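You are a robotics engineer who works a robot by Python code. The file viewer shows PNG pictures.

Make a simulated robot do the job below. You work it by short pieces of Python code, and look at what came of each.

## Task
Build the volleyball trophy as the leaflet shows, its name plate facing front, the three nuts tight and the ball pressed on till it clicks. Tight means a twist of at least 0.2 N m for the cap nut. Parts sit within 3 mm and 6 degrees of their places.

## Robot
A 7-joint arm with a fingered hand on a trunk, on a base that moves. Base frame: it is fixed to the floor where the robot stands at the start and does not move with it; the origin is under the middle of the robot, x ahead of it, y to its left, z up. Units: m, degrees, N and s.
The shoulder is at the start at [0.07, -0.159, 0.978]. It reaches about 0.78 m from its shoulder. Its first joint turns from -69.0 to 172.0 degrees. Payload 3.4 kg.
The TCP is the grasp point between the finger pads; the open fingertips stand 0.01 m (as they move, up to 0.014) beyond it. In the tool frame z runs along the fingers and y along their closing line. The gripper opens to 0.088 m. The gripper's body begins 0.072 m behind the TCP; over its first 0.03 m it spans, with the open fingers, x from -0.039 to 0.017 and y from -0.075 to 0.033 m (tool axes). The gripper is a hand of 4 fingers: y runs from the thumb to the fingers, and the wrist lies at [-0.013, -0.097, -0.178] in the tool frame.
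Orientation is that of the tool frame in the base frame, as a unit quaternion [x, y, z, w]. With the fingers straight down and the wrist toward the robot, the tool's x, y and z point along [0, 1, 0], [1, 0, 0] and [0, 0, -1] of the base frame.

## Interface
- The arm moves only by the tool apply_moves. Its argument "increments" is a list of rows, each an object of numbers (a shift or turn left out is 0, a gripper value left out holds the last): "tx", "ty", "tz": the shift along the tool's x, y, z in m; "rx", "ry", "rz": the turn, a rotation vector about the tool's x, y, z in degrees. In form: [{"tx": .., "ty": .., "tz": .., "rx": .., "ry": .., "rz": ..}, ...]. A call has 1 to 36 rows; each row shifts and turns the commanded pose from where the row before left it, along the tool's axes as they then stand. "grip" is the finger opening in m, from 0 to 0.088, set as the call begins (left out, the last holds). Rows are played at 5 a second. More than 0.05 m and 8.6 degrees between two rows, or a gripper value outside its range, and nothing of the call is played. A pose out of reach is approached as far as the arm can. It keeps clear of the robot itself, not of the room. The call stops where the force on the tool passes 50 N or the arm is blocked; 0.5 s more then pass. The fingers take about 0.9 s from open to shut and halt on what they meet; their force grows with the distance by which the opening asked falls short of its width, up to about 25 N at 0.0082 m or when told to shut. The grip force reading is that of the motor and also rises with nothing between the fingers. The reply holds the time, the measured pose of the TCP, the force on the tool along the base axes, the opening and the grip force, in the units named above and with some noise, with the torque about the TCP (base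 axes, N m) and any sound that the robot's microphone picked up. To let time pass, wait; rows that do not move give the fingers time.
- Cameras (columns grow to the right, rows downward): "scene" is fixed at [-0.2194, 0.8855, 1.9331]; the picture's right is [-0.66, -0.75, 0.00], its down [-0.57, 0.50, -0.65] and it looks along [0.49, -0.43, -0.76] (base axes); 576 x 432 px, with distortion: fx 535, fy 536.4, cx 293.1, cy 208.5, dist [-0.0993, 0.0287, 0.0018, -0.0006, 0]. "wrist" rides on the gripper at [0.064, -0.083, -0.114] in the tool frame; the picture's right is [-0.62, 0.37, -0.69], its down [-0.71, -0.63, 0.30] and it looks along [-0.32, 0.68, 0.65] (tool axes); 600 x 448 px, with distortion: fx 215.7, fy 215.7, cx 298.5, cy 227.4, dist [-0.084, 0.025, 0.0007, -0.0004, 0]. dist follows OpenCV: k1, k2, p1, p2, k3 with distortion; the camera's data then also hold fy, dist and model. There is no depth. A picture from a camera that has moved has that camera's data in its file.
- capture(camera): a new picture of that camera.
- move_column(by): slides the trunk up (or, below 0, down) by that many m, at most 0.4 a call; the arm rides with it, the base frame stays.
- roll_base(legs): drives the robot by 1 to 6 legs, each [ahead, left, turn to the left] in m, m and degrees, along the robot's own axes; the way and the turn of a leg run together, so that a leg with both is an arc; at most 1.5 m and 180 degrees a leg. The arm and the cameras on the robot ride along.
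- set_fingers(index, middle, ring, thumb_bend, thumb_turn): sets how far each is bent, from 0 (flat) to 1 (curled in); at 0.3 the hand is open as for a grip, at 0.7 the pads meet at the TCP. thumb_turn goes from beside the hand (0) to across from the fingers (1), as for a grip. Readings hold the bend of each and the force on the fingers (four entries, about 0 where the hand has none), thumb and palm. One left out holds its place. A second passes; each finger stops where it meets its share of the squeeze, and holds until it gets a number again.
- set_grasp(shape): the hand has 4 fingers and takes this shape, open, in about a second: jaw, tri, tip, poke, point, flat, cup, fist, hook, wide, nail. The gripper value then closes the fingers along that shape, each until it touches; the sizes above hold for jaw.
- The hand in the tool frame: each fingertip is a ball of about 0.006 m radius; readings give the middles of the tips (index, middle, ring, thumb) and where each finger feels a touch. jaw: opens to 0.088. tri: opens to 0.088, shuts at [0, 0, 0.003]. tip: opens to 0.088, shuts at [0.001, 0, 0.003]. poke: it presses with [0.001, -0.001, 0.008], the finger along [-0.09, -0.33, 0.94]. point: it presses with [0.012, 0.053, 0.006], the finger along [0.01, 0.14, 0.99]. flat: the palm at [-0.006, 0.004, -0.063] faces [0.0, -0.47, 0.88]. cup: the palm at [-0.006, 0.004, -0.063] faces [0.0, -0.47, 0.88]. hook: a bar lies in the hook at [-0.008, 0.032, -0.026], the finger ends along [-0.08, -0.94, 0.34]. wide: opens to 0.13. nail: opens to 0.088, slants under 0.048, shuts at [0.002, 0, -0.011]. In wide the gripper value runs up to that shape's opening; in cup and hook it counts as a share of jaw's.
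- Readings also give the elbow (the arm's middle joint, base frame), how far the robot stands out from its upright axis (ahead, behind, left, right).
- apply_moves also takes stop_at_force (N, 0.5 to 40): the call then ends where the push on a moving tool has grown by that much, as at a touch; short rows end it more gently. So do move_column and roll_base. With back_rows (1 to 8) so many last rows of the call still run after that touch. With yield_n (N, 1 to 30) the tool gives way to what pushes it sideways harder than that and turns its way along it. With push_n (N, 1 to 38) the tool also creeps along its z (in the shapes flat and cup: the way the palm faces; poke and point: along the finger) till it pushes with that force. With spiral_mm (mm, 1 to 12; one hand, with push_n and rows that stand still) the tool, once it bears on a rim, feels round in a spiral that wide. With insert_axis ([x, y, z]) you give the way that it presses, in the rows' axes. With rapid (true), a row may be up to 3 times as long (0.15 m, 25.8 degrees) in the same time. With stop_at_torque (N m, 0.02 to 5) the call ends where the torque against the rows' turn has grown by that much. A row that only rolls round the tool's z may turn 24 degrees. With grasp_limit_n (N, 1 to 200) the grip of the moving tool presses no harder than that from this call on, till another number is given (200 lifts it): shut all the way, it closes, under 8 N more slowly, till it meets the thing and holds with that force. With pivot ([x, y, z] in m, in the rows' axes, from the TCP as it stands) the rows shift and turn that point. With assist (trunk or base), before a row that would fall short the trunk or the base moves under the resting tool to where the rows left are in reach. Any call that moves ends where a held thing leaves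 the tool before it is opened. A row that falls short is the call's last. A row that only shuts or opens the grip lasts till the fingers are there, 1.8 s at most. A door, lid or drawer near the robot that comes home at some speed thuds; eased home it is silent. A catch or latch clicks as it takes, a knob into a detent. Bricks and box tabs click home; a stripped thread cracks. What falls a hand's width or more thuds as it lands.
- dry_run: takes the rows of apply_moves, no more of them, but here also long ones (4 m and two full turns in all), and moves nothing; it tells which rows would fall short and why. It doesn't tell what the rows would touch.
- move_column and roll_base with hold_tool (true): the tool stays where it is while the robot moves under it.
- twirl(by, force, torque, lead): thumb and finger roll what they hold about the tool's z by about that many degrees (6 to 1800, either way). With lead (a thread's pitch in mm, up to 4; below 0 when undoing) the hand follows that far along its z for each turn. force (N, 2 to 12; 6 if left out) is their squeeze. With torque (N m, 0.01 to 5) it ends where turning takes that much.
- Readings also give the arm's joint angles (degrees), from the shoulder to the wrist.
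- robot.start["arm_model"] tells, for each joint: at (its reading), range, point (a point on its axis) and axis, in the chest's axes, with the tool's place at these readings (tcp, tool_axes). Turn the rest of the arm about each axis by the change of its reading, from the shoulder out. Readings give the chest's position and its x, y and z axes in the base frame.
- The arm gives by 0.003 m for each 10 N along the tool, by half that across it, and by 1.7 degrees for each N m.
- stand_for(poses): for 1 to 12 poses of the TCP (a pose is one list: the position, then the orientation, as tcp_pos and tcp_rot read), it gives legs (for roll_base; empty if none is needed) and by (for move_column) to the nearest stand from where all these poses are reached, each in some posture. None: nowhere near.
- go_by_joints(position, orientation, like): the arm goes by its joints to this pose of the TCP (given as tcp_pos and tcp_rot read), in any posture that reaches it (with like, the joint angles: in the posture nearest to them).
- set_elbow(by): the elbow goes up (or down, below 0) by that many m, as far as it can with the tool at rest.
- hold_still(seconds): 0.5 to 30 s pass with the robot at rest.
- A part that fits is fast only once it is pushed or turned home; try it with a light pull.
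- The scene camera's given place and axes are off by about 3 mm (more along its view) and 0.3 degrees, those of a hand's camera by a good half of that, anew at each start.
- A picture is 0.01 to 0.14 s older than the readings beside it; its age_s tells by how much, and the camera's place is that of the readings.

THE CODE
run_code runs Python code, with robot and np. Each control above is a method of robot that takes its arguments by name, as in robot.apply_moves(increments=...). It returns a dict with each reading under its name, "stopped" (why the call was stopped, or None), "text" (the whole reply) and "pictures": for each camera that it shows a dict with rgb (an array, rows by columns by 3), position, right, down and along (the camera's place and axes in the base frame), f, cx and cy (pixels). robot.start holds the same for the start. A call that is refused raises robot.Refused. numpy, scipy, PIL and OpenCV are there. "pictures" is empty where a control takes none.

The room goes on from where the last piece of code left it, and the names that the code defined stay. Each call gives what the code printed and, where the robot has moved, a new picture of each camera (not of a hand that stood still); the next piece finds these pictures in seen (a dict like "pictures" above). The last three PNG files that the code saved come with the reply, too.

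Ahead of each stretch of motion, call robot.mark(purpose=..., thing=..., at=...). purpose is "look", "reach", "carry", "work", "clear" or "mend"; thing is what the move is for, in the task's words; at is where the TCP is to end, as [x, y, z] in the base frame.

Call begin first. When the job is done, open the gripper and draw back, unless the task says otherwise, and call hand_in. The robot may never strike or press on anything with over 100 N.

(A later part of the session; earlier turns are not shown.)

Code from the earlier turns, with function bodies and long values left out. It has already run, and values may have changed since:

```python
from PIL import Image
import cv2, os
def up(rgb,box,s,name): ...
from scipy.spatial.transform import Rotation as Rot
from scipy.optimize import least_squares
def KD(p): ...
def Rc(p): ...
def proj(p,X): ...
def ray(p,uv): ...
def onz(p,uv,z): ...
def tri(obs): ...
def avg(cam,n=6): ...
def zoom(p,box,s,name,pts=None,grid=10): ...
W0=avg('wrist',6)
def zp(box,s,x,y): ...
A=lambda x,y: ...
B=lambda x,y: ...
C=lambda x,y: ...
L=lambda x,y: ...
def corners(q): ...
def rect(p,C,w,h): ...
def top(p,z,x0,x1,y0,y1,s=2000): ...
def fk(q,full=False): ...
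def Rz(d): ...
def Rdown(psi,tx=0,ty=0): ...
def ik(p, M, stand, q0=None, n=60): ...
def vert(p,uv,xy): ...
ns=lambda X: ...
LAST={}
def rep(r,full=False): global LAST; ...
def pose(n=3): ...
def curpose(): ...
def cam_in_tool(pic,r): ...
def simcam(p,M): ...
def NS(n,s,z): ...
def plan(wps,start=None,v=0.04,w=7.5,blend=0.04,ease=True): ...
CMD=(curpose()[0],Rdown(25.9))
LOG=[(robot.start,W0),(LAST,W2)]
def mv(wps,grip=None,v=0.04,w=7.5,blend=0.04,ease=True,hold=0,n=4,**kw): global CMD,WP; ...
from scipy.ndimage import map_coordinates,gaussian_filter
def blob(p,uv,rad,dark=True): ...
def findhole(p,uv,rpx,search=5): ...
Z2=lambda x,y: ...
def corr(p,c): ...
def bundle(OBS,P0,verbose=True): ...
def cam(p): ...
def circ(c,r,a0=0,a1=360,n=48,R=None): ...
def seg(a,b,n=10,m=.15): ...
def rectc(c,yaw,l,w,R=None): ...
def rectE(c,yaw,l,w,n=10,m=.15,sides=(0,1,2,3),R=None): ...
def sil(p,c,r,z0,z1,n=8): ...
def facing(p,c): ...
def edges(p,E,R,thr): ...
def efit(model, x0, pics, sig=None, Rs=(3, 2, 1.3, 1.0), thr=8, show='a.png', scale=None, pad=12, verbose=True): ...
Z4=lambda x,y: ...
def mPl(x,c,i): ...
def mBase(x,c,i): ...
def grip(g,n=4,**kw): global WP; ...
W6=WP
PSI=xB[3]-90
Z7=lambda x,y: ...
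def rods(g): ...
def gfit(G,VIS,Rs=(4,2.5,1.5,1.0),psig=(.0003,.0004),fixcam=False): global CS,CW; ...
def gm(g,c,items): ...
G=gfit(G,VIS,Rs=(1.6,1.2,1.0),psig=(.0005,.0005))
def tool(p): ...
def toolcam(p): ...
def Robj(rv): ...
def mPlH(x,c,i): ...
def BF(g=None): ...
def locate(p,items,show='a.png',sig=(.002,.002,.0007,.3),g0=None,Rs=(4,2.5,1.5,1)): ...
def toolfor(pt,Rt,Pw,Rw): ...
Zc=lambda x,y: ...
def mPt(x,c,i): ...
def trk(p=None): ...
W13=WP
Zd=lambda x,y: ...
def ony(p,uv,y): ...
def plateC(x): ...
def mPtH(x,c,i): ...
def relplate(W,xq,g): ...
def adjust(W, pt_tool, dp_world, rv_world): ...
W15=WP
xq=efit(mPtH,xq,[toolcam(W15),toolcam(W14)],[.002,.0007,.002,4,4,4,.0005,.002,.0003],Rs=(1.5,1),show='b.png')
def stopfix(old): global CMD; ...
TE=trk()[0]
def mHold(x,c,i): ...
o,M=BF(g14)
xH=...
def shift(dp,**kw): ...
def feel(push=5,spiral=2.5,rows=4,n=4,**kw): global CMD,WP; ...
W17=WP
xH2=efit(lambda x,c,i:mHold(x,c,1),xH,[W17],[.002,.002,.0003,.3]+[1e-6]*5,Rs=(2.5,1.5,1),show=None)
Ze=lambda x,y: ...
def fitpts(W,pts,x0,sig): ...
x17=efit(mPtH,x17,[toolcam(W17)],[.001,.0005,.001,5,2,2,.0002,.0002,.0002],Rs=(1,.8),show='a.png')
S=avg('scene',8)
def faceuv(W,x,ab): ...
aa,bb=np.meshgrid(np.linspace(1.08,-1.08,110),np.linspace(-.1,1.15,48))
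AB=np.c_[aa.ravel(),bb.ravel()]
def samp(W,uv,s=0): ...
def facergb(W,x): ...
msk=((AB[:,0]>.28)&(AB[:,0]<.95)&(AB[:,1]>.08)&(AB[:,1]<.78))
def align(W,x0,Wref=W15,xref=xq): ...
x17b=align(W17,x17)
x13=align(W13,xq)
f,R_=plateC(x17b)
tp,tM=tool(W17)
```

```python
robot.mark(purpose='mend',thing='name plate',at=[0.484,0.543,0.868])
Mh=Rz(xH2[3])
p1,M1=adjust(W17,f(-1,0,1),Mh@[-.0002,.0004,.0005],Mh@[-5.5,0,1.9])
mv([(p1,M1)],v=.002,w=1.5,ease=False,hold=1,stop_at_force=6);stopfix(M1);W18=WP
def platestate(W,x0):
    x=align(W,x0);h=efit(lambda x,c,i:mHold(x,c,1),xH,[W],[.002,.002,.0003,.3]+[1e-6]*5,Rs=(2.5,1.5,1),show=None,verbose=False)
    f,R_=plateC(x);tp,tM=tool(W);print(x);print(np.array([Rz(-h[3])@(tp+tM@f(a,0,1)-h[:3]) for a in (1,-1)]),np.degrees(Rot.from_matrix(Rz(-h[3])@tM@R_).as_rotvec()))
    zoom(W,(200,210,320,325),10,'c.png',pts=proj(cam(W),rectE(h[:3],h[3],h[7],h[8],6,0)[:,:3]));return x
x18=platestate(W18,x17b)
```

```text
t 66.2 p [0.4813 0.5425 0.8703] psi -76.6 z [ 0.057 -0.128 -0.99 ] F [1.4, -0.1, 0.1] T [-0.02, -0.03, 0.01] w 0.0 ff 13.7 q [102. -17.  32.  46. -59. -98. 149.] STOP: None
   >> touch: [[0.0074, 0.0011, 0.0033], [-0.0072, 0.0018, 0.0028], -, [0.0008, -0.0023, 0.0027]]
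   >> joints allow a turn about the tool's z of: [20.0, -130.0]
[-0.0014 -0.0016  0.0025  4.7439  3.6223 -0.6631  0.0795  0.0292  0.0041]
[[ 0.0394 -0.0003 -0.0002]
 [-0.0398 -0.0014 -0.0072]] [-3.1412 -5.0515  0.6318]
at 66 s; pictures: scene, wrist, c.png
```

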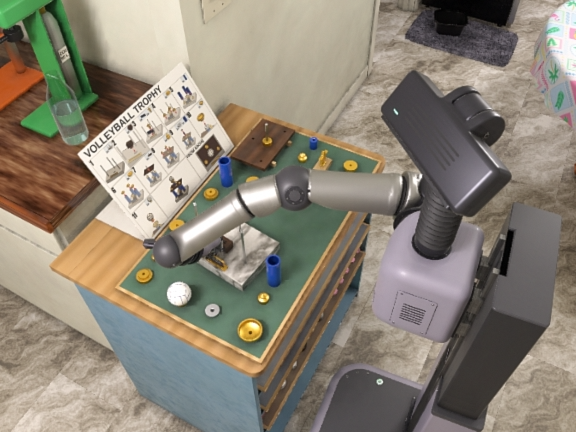

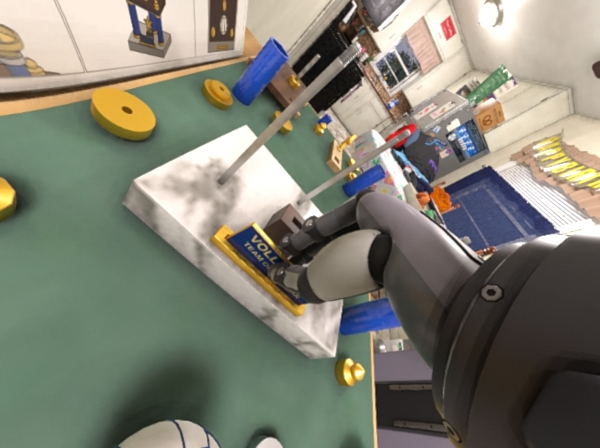

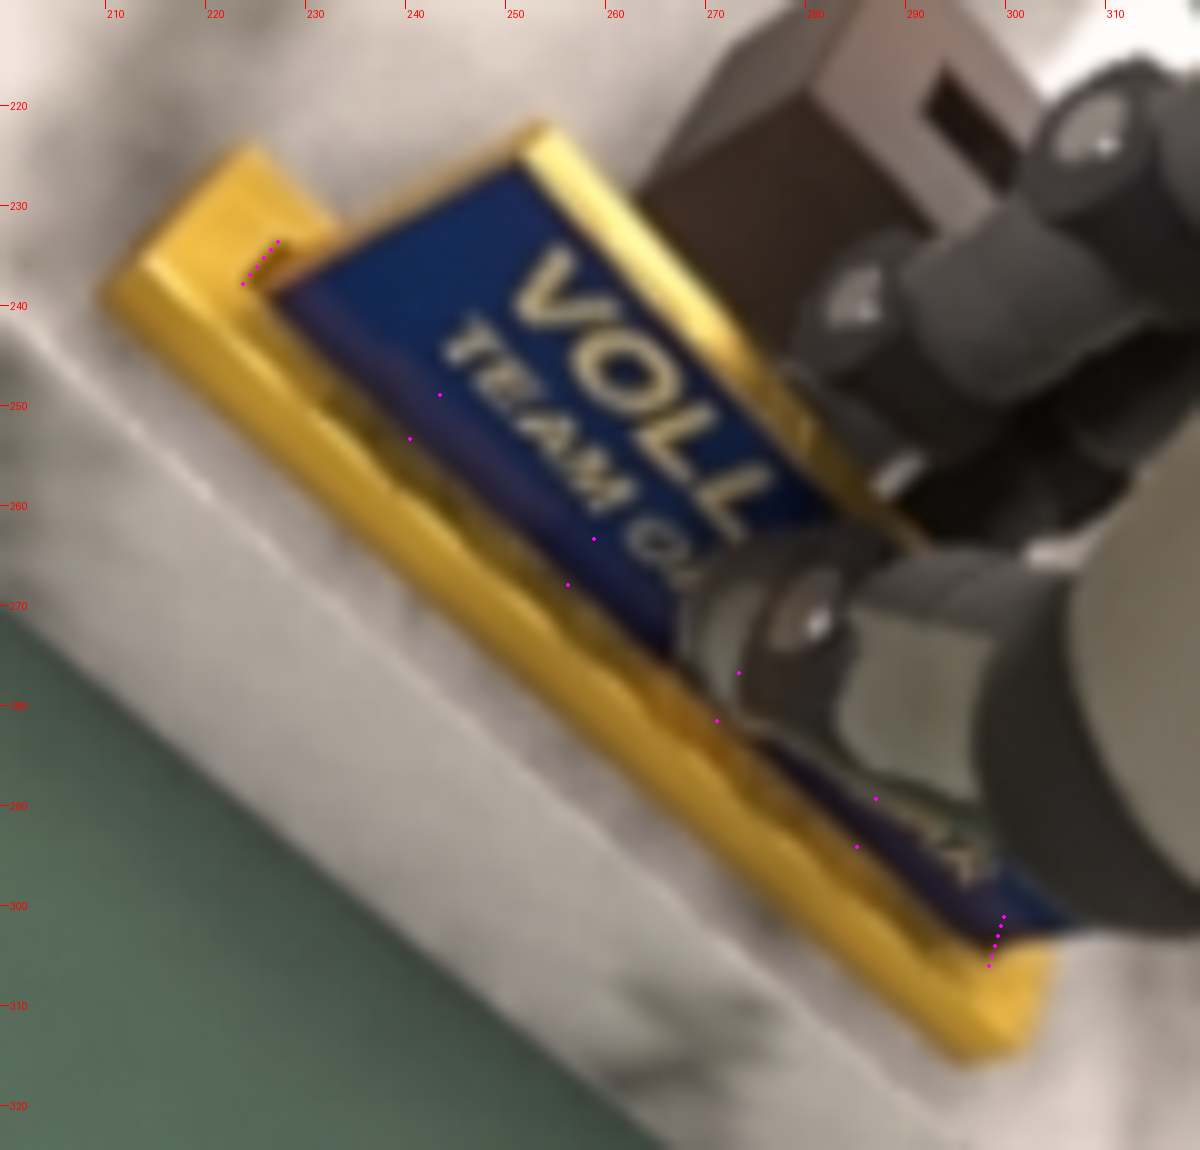

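```python
f,R_=plateC(x18)
p1,M1=adjust(W18,f(-1,0,1),Mh@[.0002,.0002,-.0008],Mh@[1.8,4.8,0])
mv([(p1,M1)],v=.001,w=.9,ease=False,hold=1,stop_at_force=4);stopfix(M1);W19=WP
x19=platestate(W19,x18)
```

```text
t 67.9 p [0.4838 0.5418 0.8659] psi -76.3 z [-0.029 -0.114 -0.993] F [-0.7, 0.4, 0.8] T [0.02, 0.0, 0.02] w 0.0 ff 14.4 q [  99.  -17.   32.   40.  -58. -100.  142.] STOP: None
   >> touch: [[0.0075, 0.0014, 0.0037], [-0.0068, 0.0012, 0.0027], -, [0.001, -0.003, 0.0031]]
   >> joints allow a turn about the tool's z of: [10.0, -130.0]
[-0.0018 -0.0015  0.003   4.712   3.3467  0.2599  0.0795  0.0292  0.0041]
[[ 0.0394 -0.0015 -0.0079]
 [-0.0402 -0.0012 -0.0084]] [-1.4724 -0.3162 -0.2116]
at 68 s; pictures: scene, wrist, c.png
```

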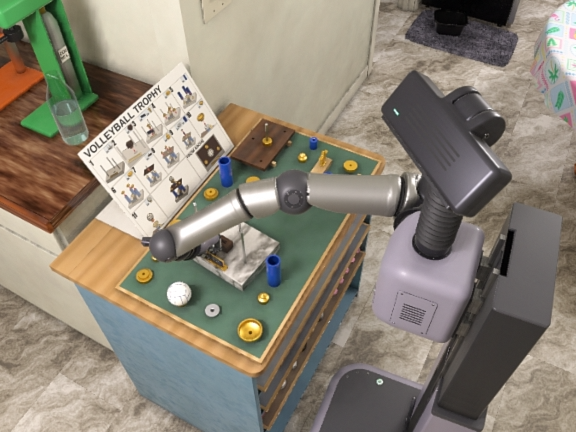

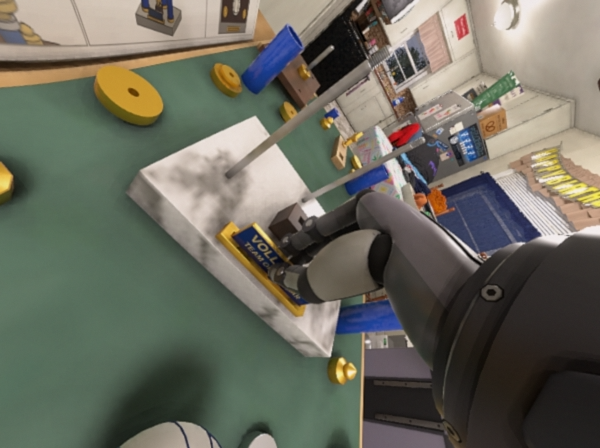

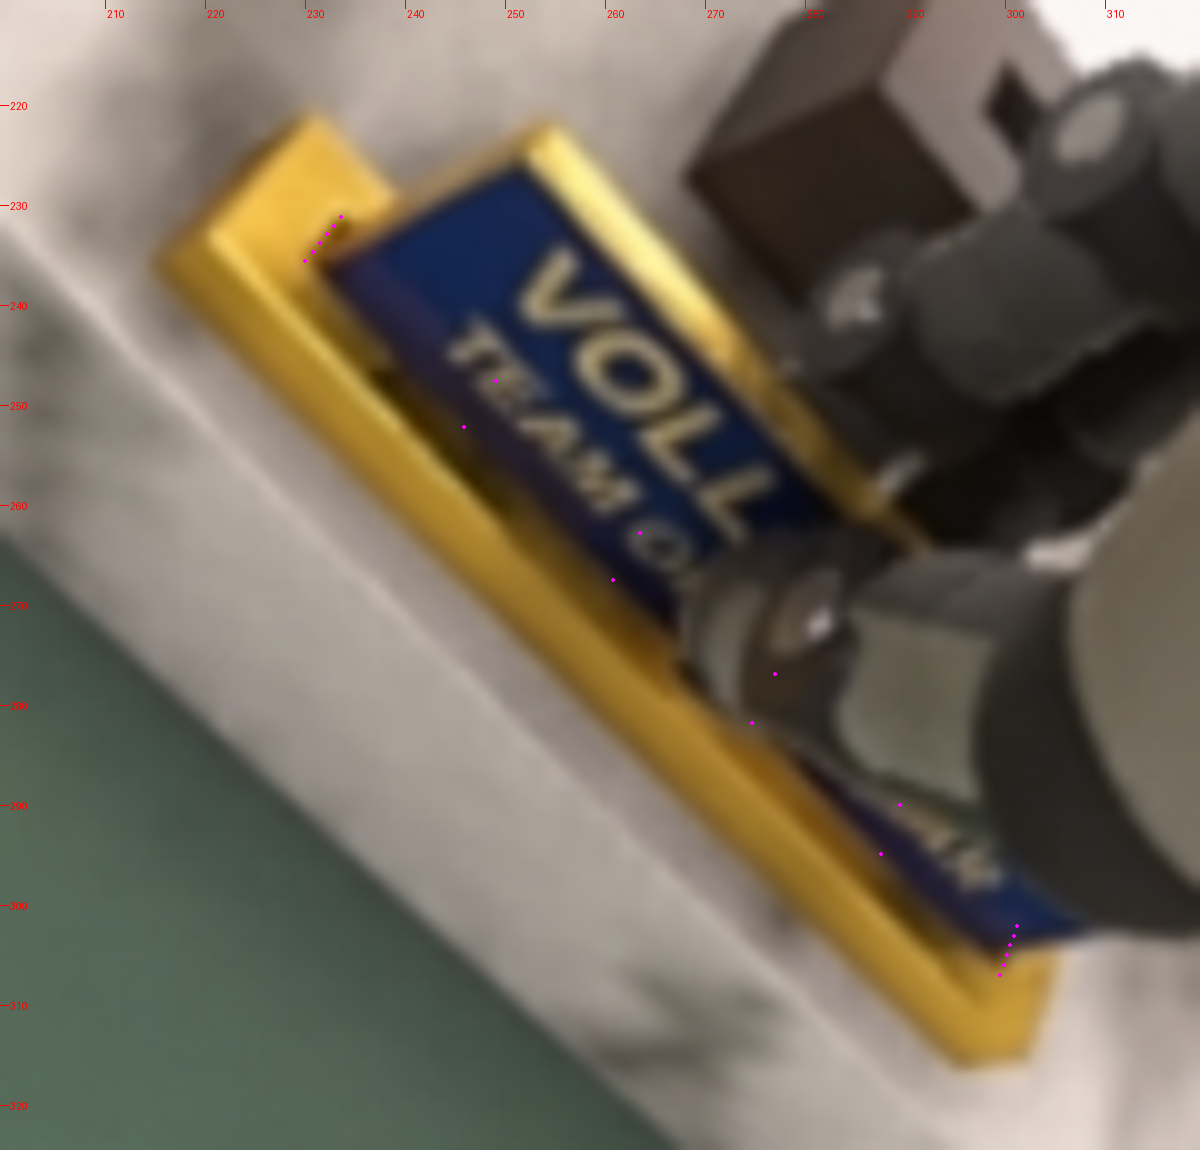

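```python
robot.mark(purpose='work',thing='name plate',at=[0.484,0.542,0.865])
p,M0=CMD
mv([(p+[0,0,-.004],M0)],v=.001,blend=.001,ease=False,stop_at_force=3.5);stopfix(M0);W20=WP
x20=platestate(W20,x19)
Za=lambda x,y:zp((10,180),10,x,y);Zb=lambda x,y:zp((290,280),10,x,y)
for a,b in [((465,268),(870,385)),((517,203),(882,305)),((153,210),(540,268)),((385,297),(640,362)),((548,352),(715,453)),((742,430),(808,555)),((625,490),(408,497)),((358,398),(255,362))]:
    print(*tri([(cam(W0),Za(*a)),(cam(W6),Zb(*b))]))
```

```text
t 69.2 p [0.4836 0.5421 0.8658] psi -76.3 z [-0.026 -0.118 -0.993] F [1.3, 0.1, 1.7] T [0.0, -0.02, 0.04] w 0.0 ff 14.5 q [  99.  -17.   32.   40.  -57. -100.  142.] STOP: stopped in row 4: the force on the tool changed by as much as was asked; the commanded pose now lies on the row's line, as far along as the tool got
   >> touch: [[0.0071, 0.0008, 0.0032], [-0.0078, 0.0005, 0.0037], -, [0.0008, -0.0032, 0.0038]]
   >> joints allow a turn about the tool's z of: [10.0, -130.0]
   >> stopped in row 4: the force on the tool changed by as much as was asked; the commanded pose now lies on the row's line, as far along as the tool got
[-0.0019 -0.0014  0.0032  3.5427  3.188   0.658   0.0795  0.0292  0.0041]
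[[ 0.039  -0.0021 -0.0084]
 [-0.0406 -0.0014 -0.0087]] [-2.678  -0.2006 -0.5172]
[0.5545 0.0922 0.8787] [array([-0. ,  0.3]), array([ 0.1, -0.4])]
[0.561  0.0948 0.879 ] [array([-0.1,  0.9]), array([ 0.3, -1.1])]
[0.5452 0.1115 0.8651] [array([-0.3,  1.6]), array([ 0.7, -2.1])]
[0.5513 0.0979 0.8637] [array([-0.1,  0.6]), array([ 0.2, -0.8])]
[0.5557 0.0867 0.8631] [array([-0.2,  0.9]), array([ 0.4, -1.3])]
[0.5616 0.0717 0.8621] [array([-0.1,  0.5]), array([ 0.2, -0.7])]
[0.557  0.0811 0.8291] [array([-0.1,  0.3]), array([ 0.1, -0.4])]
[0.5487 0.1019 0.8293] [array([-0.2,  0.7]), array([ 0.3, -0.9])]
at 69 s; pictures: scene, wrist, c.png
```

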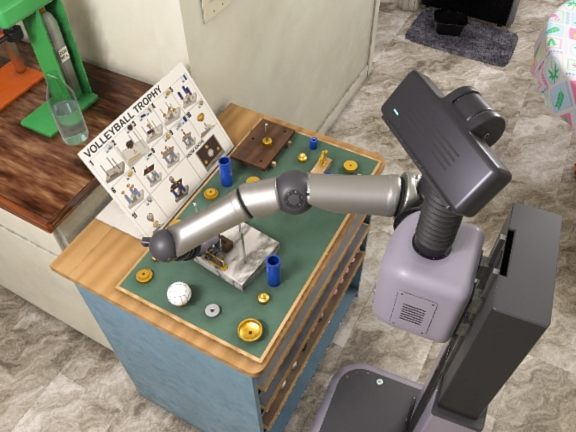

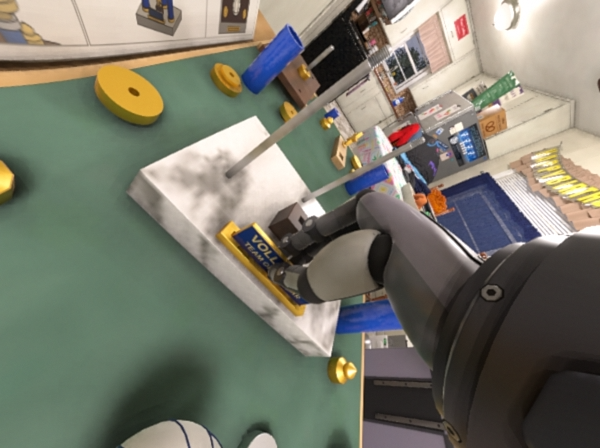

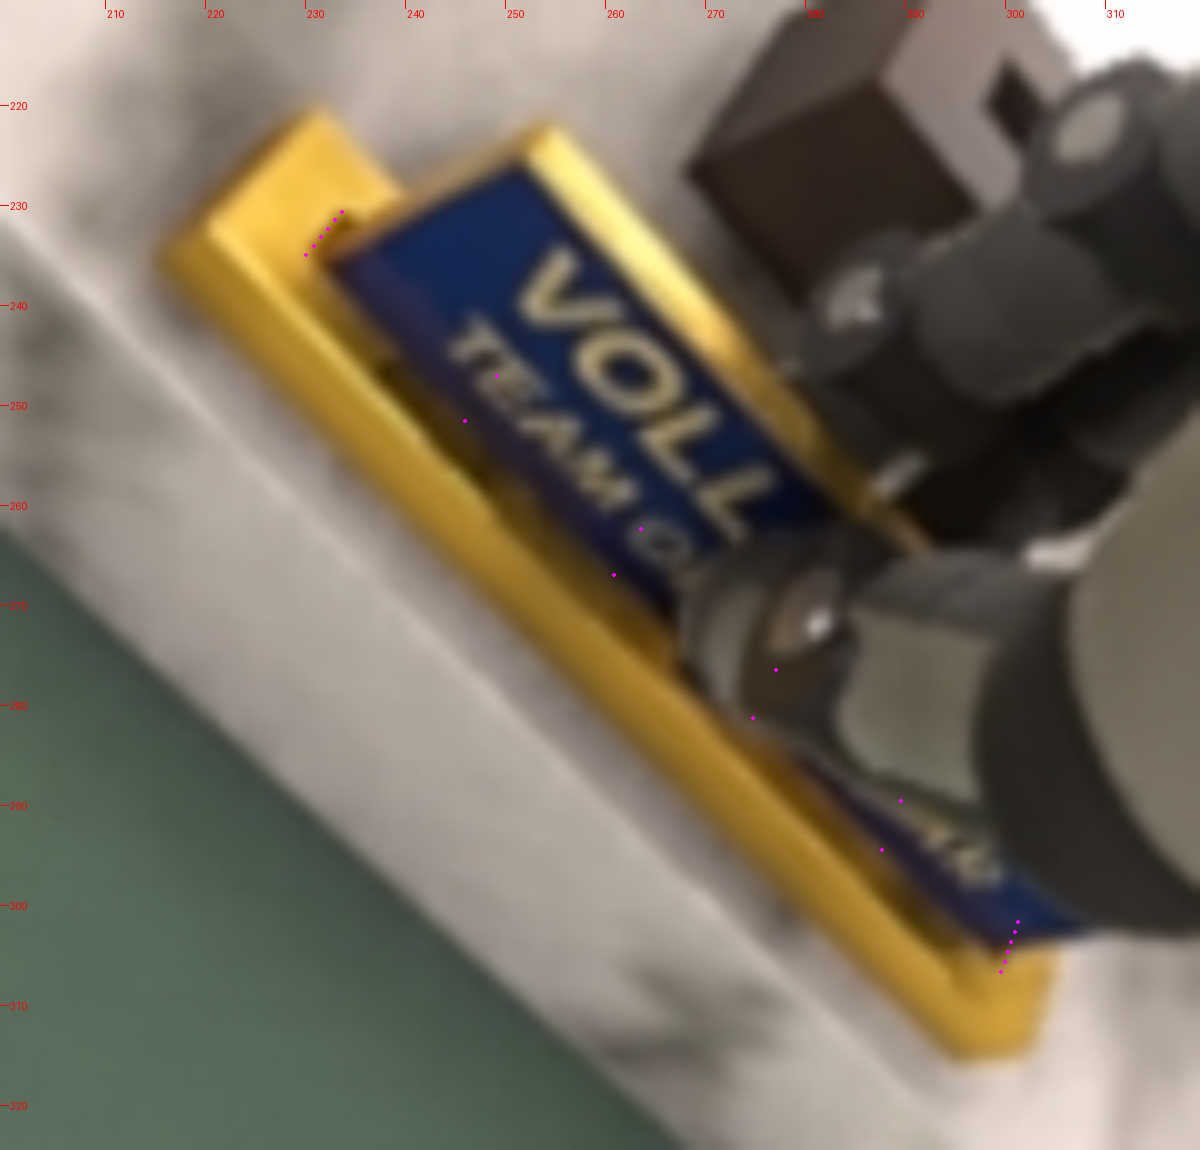

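```python
p,M0=CMD
robot.mark(purpose='clear',thing='name plate',at=(p+[0,0,.16]).tolist())
grip(0.024);W21=WP
pS=np.array([.557,.093])
wps=[(p+[0,0,.05],M0),(p+[0,0,.16],Rdown(PSI)),([.52,.36,1.04],Rdown(-40)),([pS[0],pS[1]+.02,.99],Rdown(15)),([pS[0],pS[1],.905],Rdown(21))]
rows,_=plan(wps);d=robot.dry_run(increments=rows);print(len(rows),d['text'])
if 'every row' in d['text']:
    robot.mark(purpose='reach',thing='star',at=[.557,.093,0.861])
    mv(wps);W22=WP;trk()
    zoom(W22,(190,200,330,340),8,'c.png')
    S=avg('scene',8);zoom(S,(180,215,260,285),12,'b.png')
```

```text
t 70.7 p [0.4827 0.5416 0.8664] psi -76.3 z [-0.026 -0.118 -0.993] F [0.0, 0.8, -0.2] T [0.0, 0.0, 0.0] w 0.0238 ff 0.0 q [  99.  -17.   32.   40.  -57. -100.  142.] STOP: None
   >> mean force: [0.01, 0.28, 0.86]
   >> joints allow a turn about the tool's z of: [10.0, -130.0]
  tips [[0.007, 0.0188, 0.0033], [-0.0063, 0.018, 0.0034], [-0.0216, -0.0068, -0.047], [0.0007, -0.019, 0.0028]] [0.0, 0.0, 0.0, 0.1, 0.1, 0.0]
20 every row is in reach
fingertips at the last pose, as now bent (base frame): [[0.571, 0.105, 0.897], [0.576, 0.092, 0.897], [0.558, 0.07, 0.946], [0.539, 0.085, 0.896]]
t 76.2 p [0.5573 0.0916 0.8989] psi 20.9 z [ 0.001  0.012 -1.   ] F [0.7, 0.7, 0.2] T [-0.01, 0.01, 0.02] w 0.024 ff 0.1 q [ 146.  117.   45.  106. -110.  -66.    1.] STOP: None
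   >> joints allow a turn about the tool's z of: [210.0, -60.0]
  tracking err [ 0.0001 -0.0007 -0.0058] [ 0.6153 -0.1209 -0.0956]
at 76 s; pictures: scene, wrist, c.png, b.png
```

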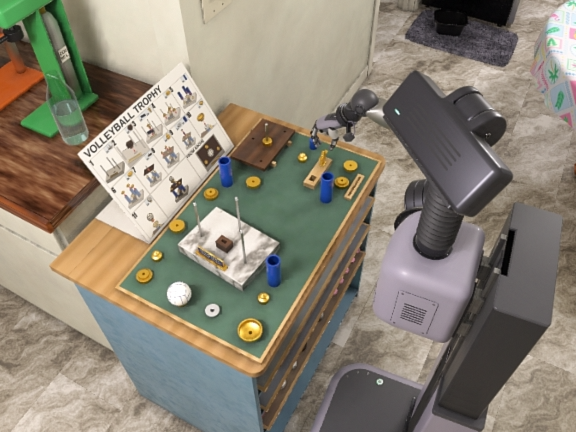

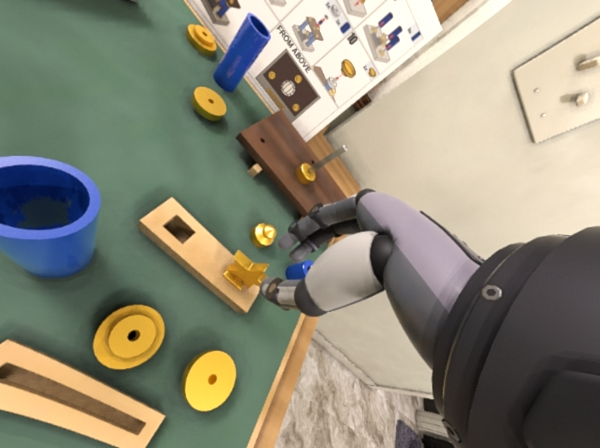

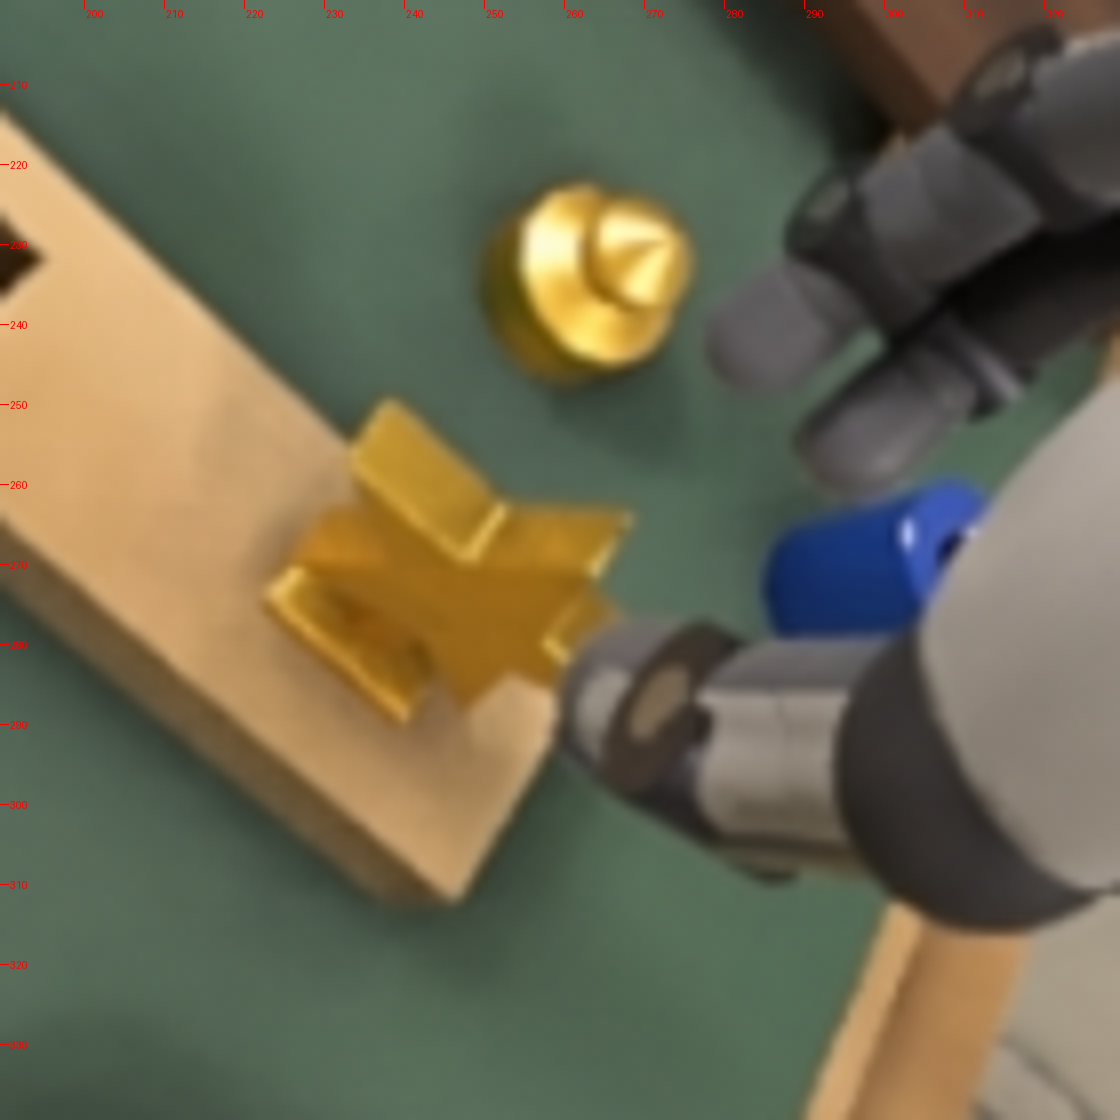

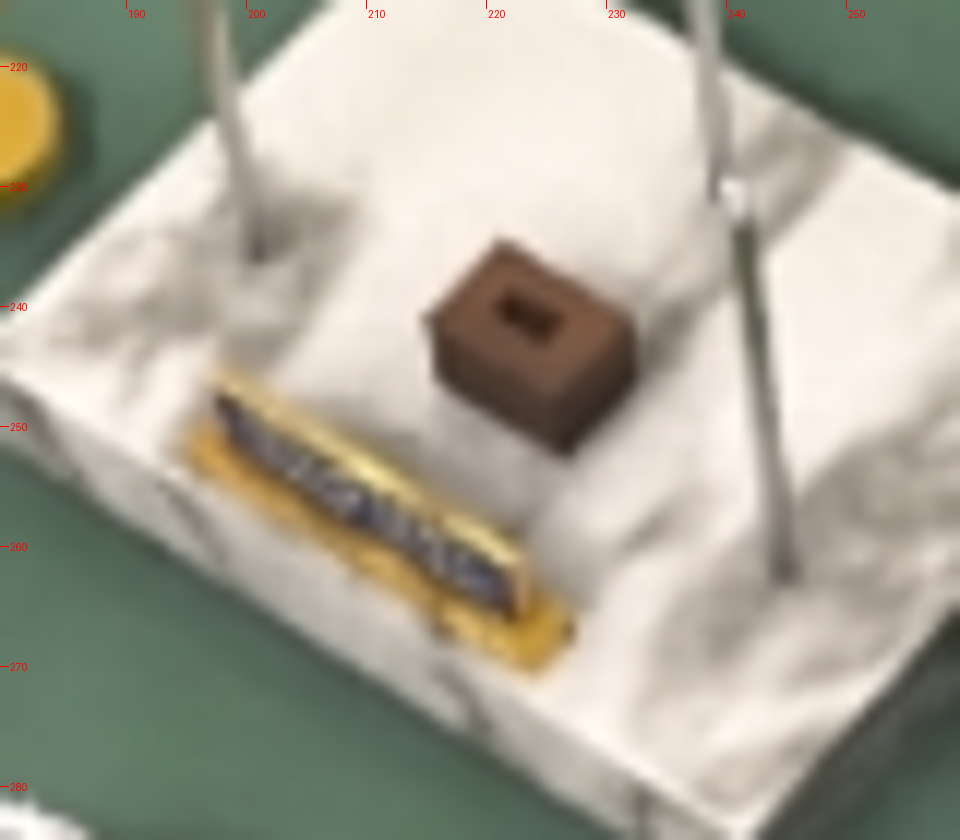

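```python
import re,json
def drytips(rows):
    t=robot.dry_run(increments=rows)['text'];return np.array(json.loads(re.search(r'\(base frame\): (\[\[.*?\]\])',t).group(1)))
def resync(verbose=True):
    global CMD
    ft=np.array(LAST['fingertips']);M0=CMD[1];A_=[];B_=[];rng=np.random.default_rng(0)
    for d in [(0,0,0),(.0003,.0003,.0003),(-.0003,-.0003,-.0003),(.1,0,0),(-.1,0,0),(0,-.1,0),(0,0,-.1),(0,.05,-.1)]:
        A_.append(ft+d);B_.append(drytips([dict(zip(['tx','ty','tz'],map(float,d)))]))
    A_=np.vstack(A_);B_=np.vstack(B_)
    R_,_=Rot.align_vectors(B_-B_.mean(0),A_-A_.mean(0));M1=R_.as_matrix();p=B_.mean(0)-M1@A_.mean(0)
    if verbose: print('  resync',p-CMD[0],np.degrees(Rot.from_matrix(M1@M0.T).as_rotvec()),'res',np.abs(A_@M1.T+p-B_).max().round(4))
    dr=np.degrees(Rot.from_matrix(M1@M0.T).magnitude())
    if dr<.35: M1=M0;p=B_.mean(0)-M1@A_.mean(0)
    CMD=(p,M1)
resync();trk()
def starpts(Ro,Ri):
    a=np.radians(90+36*np.arange(10));r=np.where(np.arange(10)%2,Ri,Ro);return np.c_[r*np.cos(a),r*np.sin(a)]
Zf=lambda x,y:zp((190,200),8,x,y)
# object frame: x along the arms (+x = camera side), y toward the thumb, z up; origin at the star's centre
def starP(x,R_,k,side):
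    s=starpts(x[-5],x[-4])[k];return x[:3]+R_@[-s[0],side*x[-3]/2,s[1]]
def footP(x,R_,sx): return x[:3]+R_@[sx*.011,x[-2],x[-1]]
obs=[(W0,('s',0,1),Za(465,268)),(W0,('s',0,-1),Za(517,203)),(W0,('s',2,1),Za(153,210)),(W0,('s',2,-1),Za(215,150)),(W0,('s',1,1),Za(385,297)),(W0,('s',9,1),Za(548,352)),(W0,('s',8,1),Za(742,430)),(W0,('s',8,-1),Za(788,365)),(W0,('f',-1),Za(625,490)),(W0,('f',1),Za(358,398)),
(W6,('s',0,1),Zb(870,385)),(W6,('s',0,-1),Zb(882,305)),(W6,('s',2,1),Zb(540,268)),(W6,('s',1,1),Zb(640,362)),(W6,('s',9,1),Zb(715,453)),(W6,('s',8,1),Zb(808,557)),(W6,('s',6,1),Zb(492,500)),(W6,('s',7,1),Zb(630,478)),(W6,('f',-1),Zb(408,497)),(W6,('f',1),Zb(255,362)),
(W22,('s',0,1),Zf(594,577)),(W22,('s',0,-1),Zf(633,514)),(W22,('s',2,1),Zf(348,458)),(W22,('s',2,-1),Zf(392,398)),(W22,('s',1,1),Zf(467,560)),(W22,('s',1,-1),Zf(503,505)),(W22,('s',9,1),Zf(545,643)),(W22,('s',6,1),Zf(465,712)),(W22,('s',7,1),Zf(515,674)),(W22,('f',-1),Zf(405,720)),(W22,('f',1),Zf(267,596))]
def res(x):
    R_=Rz(x[3]);e=[]
    for W_,k,u in obs:
        X=starP(x,R_,k[1],k[2]) if k[0]=='s' else footP(x,R_,k[1])
        off={id(W0):x[4:7],id(W6):x[7:10]}.get(id(W_),np.zeros(3))
        e.append((proj(cam(W_),X+off)-u)/.5)
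    return np.r_[np.ravel(e),x[4:10]/.0009]
r=least_squares(res,[.557,.093,.8564,111,0,0,0,0,0,0,.0226,.0095,.0075,.005,-.027],x_scale=[.001]*3+[1]+[.001]*11);xS=r.x;print(xS,np.abs(r.fun).max())
```

```text
resync [-0.0004 -0.0012 -0.0052] [ 0.5783 -0.4463  0.1121] res 0.0014
  tracking err [ 0.0005  0.0006 -0.0006] [ 0.0374  0.3265 -0.2059]
[  0.5573   0.0941   0.8554 111.4316   0.0005  -0.0001   0.0007   0.0003  -0.0017  -0.0004   0.023    0.0099   0.0079   0.0049  -0.0269] 4.326638887847366
at 76 s; pictures: scene, wrist
```

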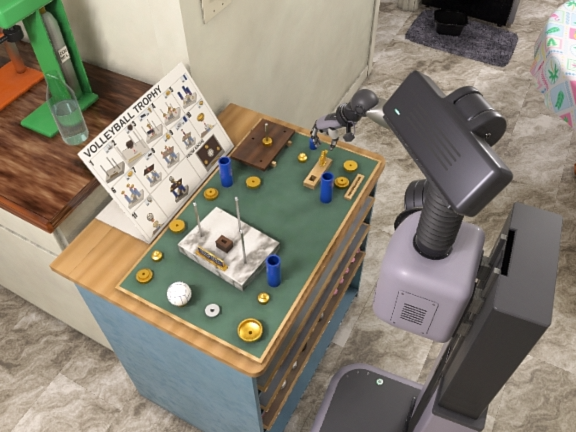

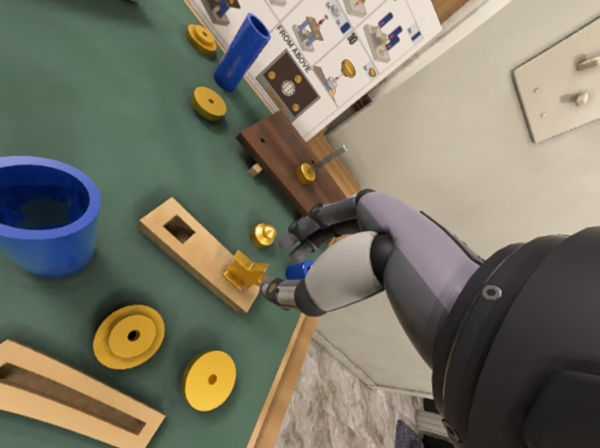

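```python
Mg=Rdown(21)
mv([(np.array([.5573,.0939,.8606])+Mg@[0,.0004,0],Mg)],v=.015);W23=WP;trk()
grip(0.0,grasp_limit_n=14);W24=WP
zoom(W23,(220,200,330,320),8,'a.png');zoom(W24,(220,200,330,320),8,'b.png')
```

```text
t 77.3 p [0.5586 0.0938 0.8605] psi 20.9 z [ 0.002  0.003 -1.   ] F [0.3, 0.0, 0.8] T [-0.02, 0.03, 0.01] w 0.024 ff 0.1 q [ 148.  119.   38.  104. -113.  -60.    1.] STOP: None
   >> joints allow a turn about the tool's z of: [70.0, -50.0]
  tracking err [-0.0002 -0.0002 -0.0009] [ 0.0599 -0.0475 -0.0145]
t 78.8 p [0.5582 0.0936 0.8604] psi 20.9 z [ 0.002  0.003 -1.   ] F [0.8, 1.0, 0.1] T [0.01, -0.03, -0.02] w 0.0058 ff 14.1 q [ 147.  119.   38.  104. -113.  -60.    1.] STOP: None
   >> mean force: [-0.01, 0.12, -0.11]
   >> touch: [[0.0072, 0.0039, 0.0025], [-0.0087, 0.0047, 0.0019], -, [-0.0007, -0.0047, 0.002]]
   >> joints allow a turn about the tool's z of: [70.0, -50.0]
  tips [[0.0069, 0.0068, 0.0026], [-0.0079, 0.0075, 0.0031], [-0.0214, -0.006, -0.0489], [0.0003, -0.0088, 0.002]] [6.7, 6.3, 0.0, 0.0, 12.7, 0.1]
at 79 s; pictures: scene, wrist, a.png, b.png
```

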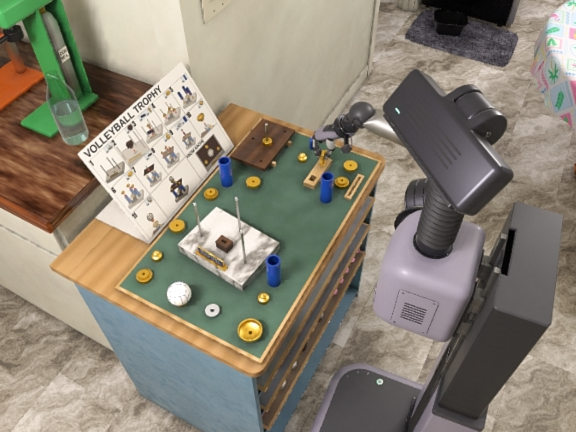

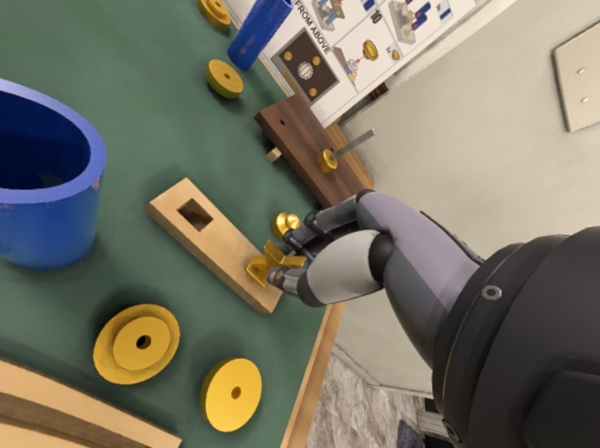

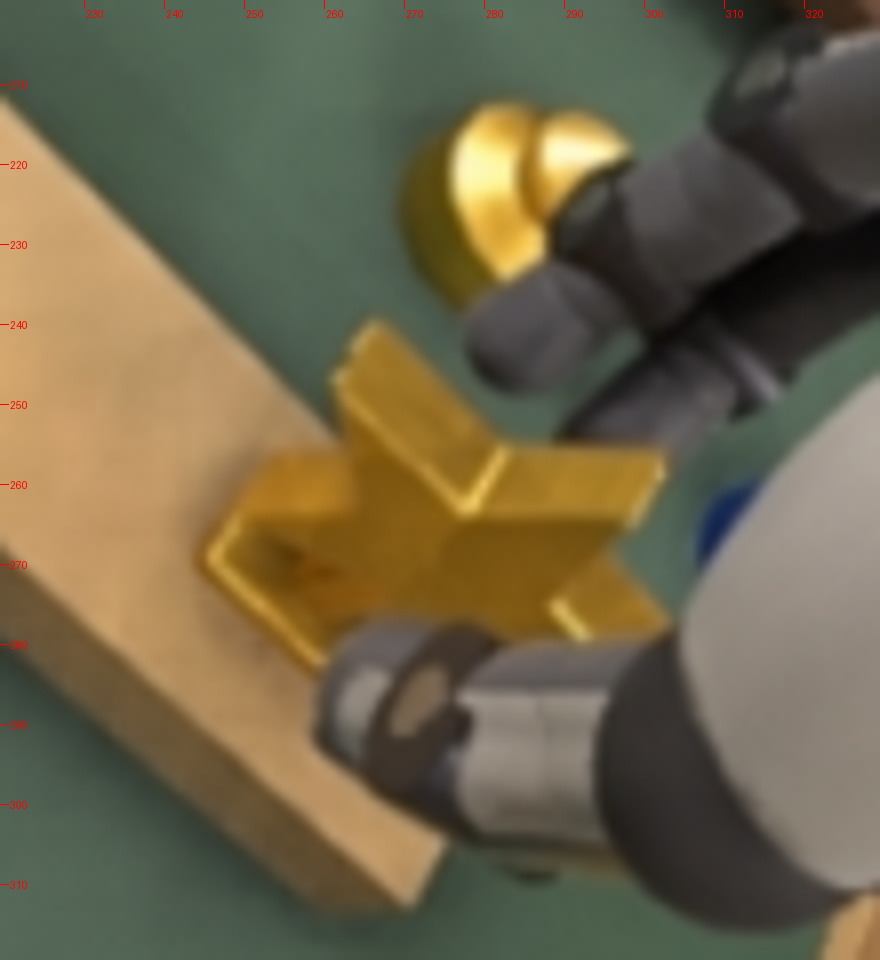

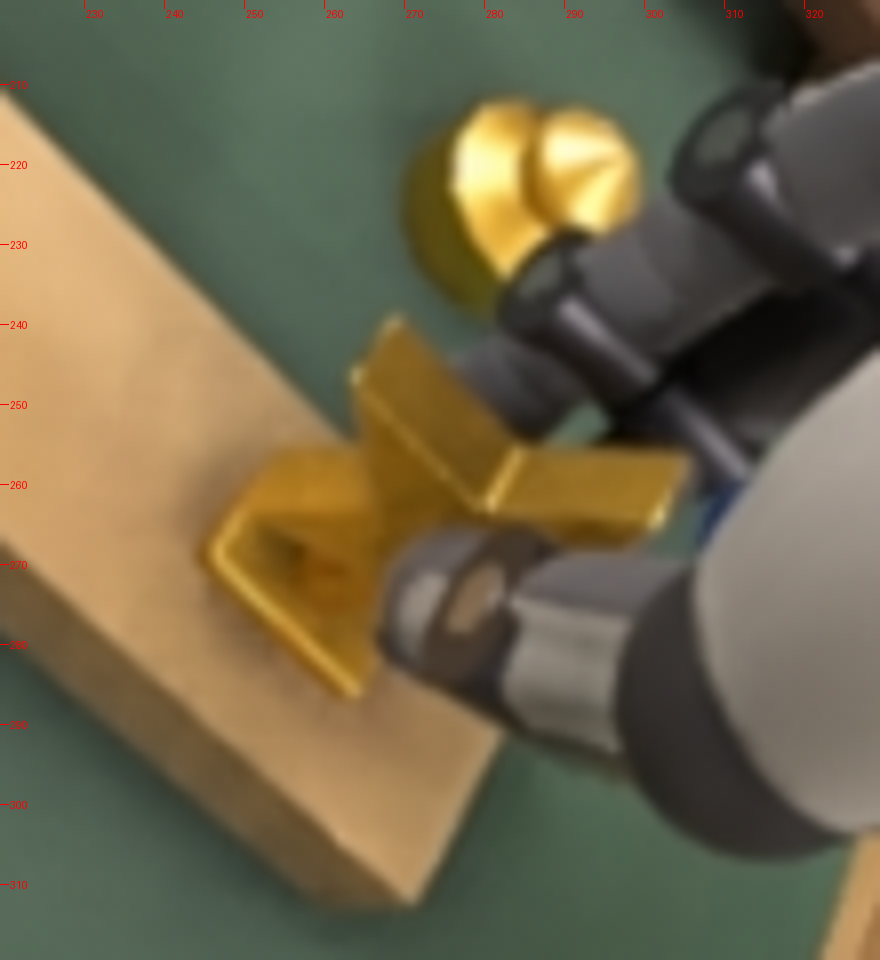

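```python
p,M0=CMD
o,M=BF();sock=o+M@[0,G['so'],0]
wps=[(p+[0,0,.07],M0),([.55,.20,1.02],Rdown(0)),([.515,.40,1.06],Rdown(-58)),([sock[0],sock[1],1.05],Rdown(PSI)),([sock[0],sock[1],.932],Rdown(PSI))]
rows,_=plan(wps,v=.035,blend=.03);d=robot.dry_run(increments=rows);print(len(rows),d['text'])
if 'every row' in d['text']:
    robot.mark(purpose='carry',thing='star',at=[float(sock[0]),float(sock[1]),0.902])
    mv(wps,v=.035,blend=.03);W25=WP;trk();print(LAST['fingertips'],LAST['finger forces'],LAST['elbow'])
    zoom(W25,(210,210,320,320),10,'a.png')
```

```text
22 every row is in reach
fingertips at the last pose, as now bent (base frame): [[0.502, 0.488, 0.93], [0.488, 0.484, 0.93], [0.472, 0.494, 0.982], [0.492, 0.502, 0.931]]
t 84.5 p [0.4936 0.4953 0.9322] psi -76.3 z [-0.001  0.008 -1.   ] F [-0.6, 0.3, -1.4] T [0.0, -0.02, 0.02] w 0.0046 ff 13.8 q [120.  -2.  36.  70. -57. -90. 149.] STOP: None
   >> touch: [[0.0067, 0.0039, 0.0029], [-0.0071, 0.0031, 0.0029], -, [0.0009, -0.0043, 0.0022]]
   >> joints allow a turn about the tool's z of: [50.0, -120.0]
  tracking err [-0.0014  0.0015  0.0009] [ 0.4296  0.0323 -0.0919]
[[0.0069, 0.0068, 0.0026], [-0.0066, 0.0068, 0.004], [-0.0208, -0.0039, -0.055], [0.0007, -0.0091, 0.0017]] [6.5, 5.8, 0.1, 0.0, 12.3, 0.0] [0.3369, 0.3462, 1.2398]
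at 85 s; pictures: scene, wrist, a.png
```

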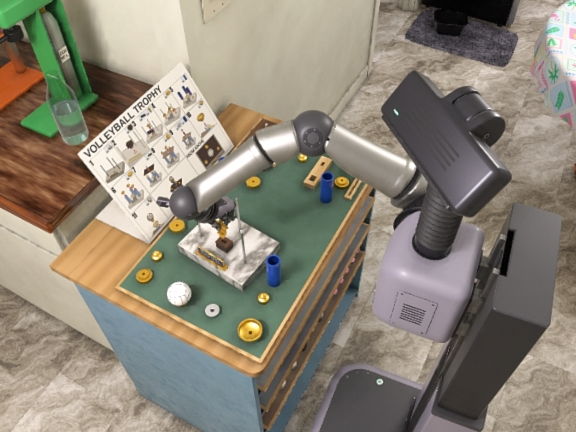

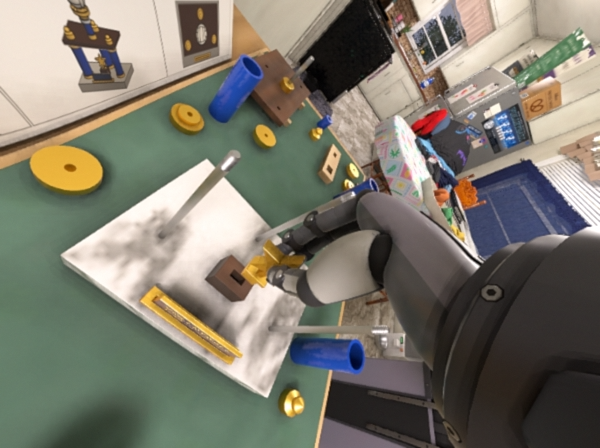

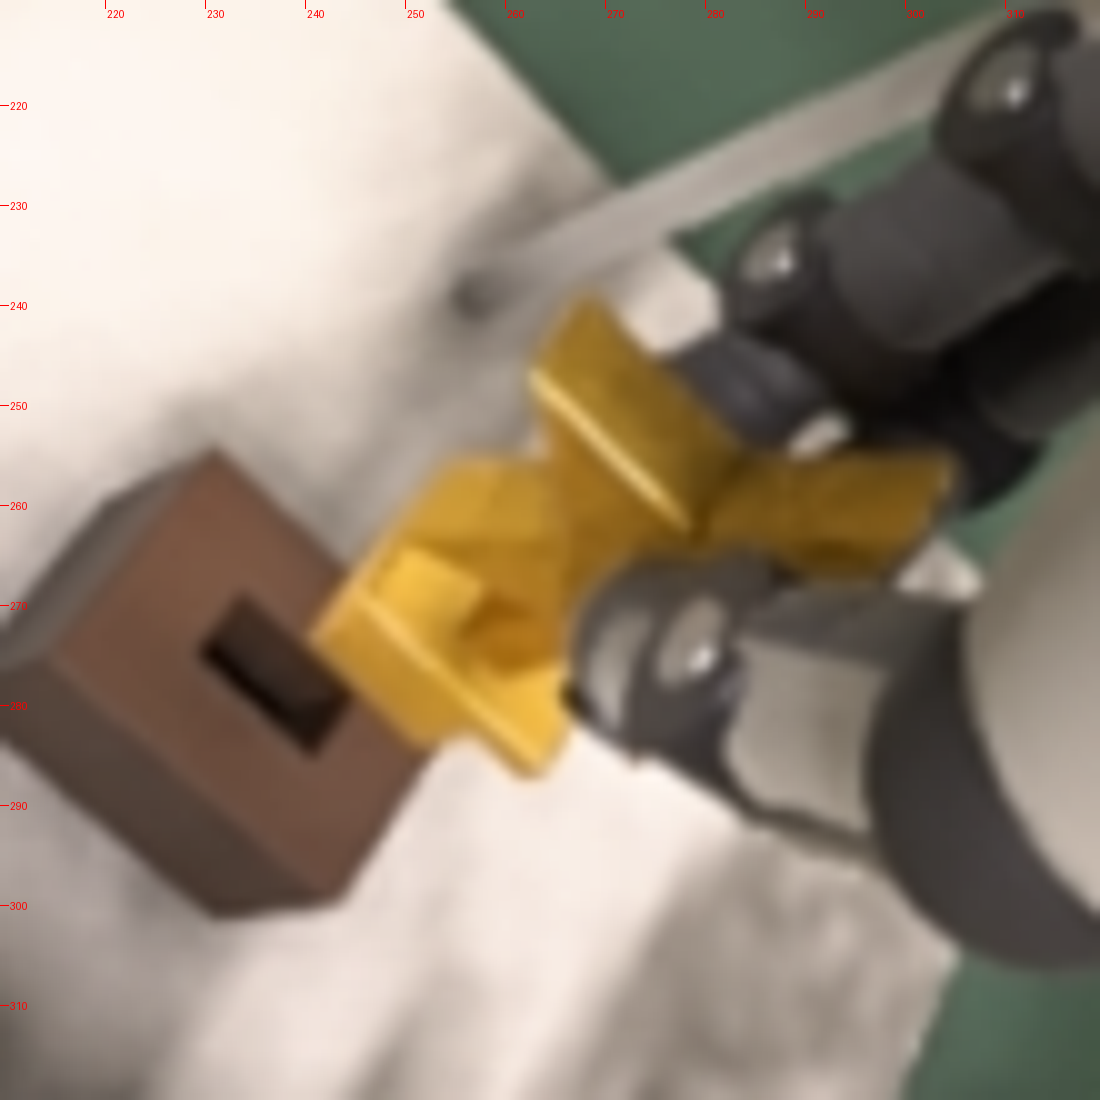

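```python
Zg=lambda x,y:zp((220,200),8,x,y);Zh=lambda x,y:zp((210,210),10,x,y)
dims=xS[-5:]
def sP(x,k):
    xx=np.r_[x[:6],dims];R_=Robj(x[3:6])
    if k[0]=='s': return starP(xx,R_,k[1],k[2])
    if k[0]=='f': return footP(xx,R_,k[1])
    return x[:3]+R_@[k[1]*x[6],.0033,x[7]]
def fitS(W,pts,x0,sig):
    tc=toolcam(W);x0=np.array(x0,float);sig=np.array(sig)
    r=least_squares(lambda y:np.r_[np.ravel([(proj(tc,sP(x0+y*sig,k))-u)/.4 for k,u in pts.items()]),y],np.zeros(len(x0)));print(x0+r.x*sig,r.fun[:2*len(pts)].round(1));return x0+r.x*sig
s23=fitS(W23,{('s',0,-1):Zg(666,458),('s',0,1):Zg(636,524),('s',2,1):Zg(333,378),('s',2,-1):Zg(375,320),('s',1,1):Zg(468,512),('f',1):Zg(207,560)},[0,-.0005,.005,0,0,0,.0068,-.04],[.002,.001,.002,.5,.5,.7,1e-4,1e-4])
s25=fitS(W25,{('s',0,-1):Zh(958,460),('s',2,1):Zh(530,372),('s',2,-1):Zh(588,290),('s',1,1):Zh(695,535),('f',1):Zh(358,592),('f',-1):Zh(535,772),('t',1):Zh(305,638),('t',-1):Zh(428,752)},np.r_[s23[0],-.0005,s23[2:]],[.001,.0005,.001,3,3,2,.0005,.003])
def mPl2(x,c,i):
    T=rectc(x[:3],x[3],.036,.0258)
    return np.vstack([seg(T[3],T[0],8),seg(T[0],T[1],10),seg(T[1],T[1]*.5+T[2]*.5,4),seg(T[3],T[3]*.55+T[2]*.45,5),rectE(x[:3],x[3],.0148,.0074,4,.25,(0,3))])
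xM=efit(mPl2,[sock[0],sock[1],.8663,13.7],[W25],[.002,.002,.0004,2],thr=5)
def relstar(W,s,xM):
    tp,tM=tool(W);R_=Robj(s[3:6]);tip=s[:3]+R_@[0,0,s[7]];Mm=Rz(xM[3])
    e=Mm.T@(tp+tM@tip-xM[:3]);rv=np.degrees(Rot.from_matrix(Mm.T@tM@R_).as_rotvec());print('tenon rel mortise',e,rv);return tip,e,rv,Mm
tip,e,rv,Mm=relstar(W25,s25,xM)
```

```text
[ 0.     -0.0015  0.0053  0.0997 -0.4462  0.5092  0.0068 -0.04  ] [ 0.7 -1.6 -1.  -0.2  0.2  2.1  1.2  0.4 -0.   0.2 -1.1 -1.4]
[-0.0001 -0.001   0.005   1.918   0.8189  0.9413  0.0073 -0.04  ] [-2.  -0.2  1.1 -0.2  0.2  0.9  0.8 -0.4 -1.2 -0.2  1.4  0.3  0.4 -0.2 -0.5 -0.3]
fit [ 0.4927  0.4945  0.8663 13.6579] 
  sd [0.0002 0.0003 0.0004 0.8757] n 34 med 0.08
tenon rel mortise [-0.0003  0.0026  0.0216] [ 2.3434 -0.8863 -0.9755]
at 85 s; pictures: a.png
```

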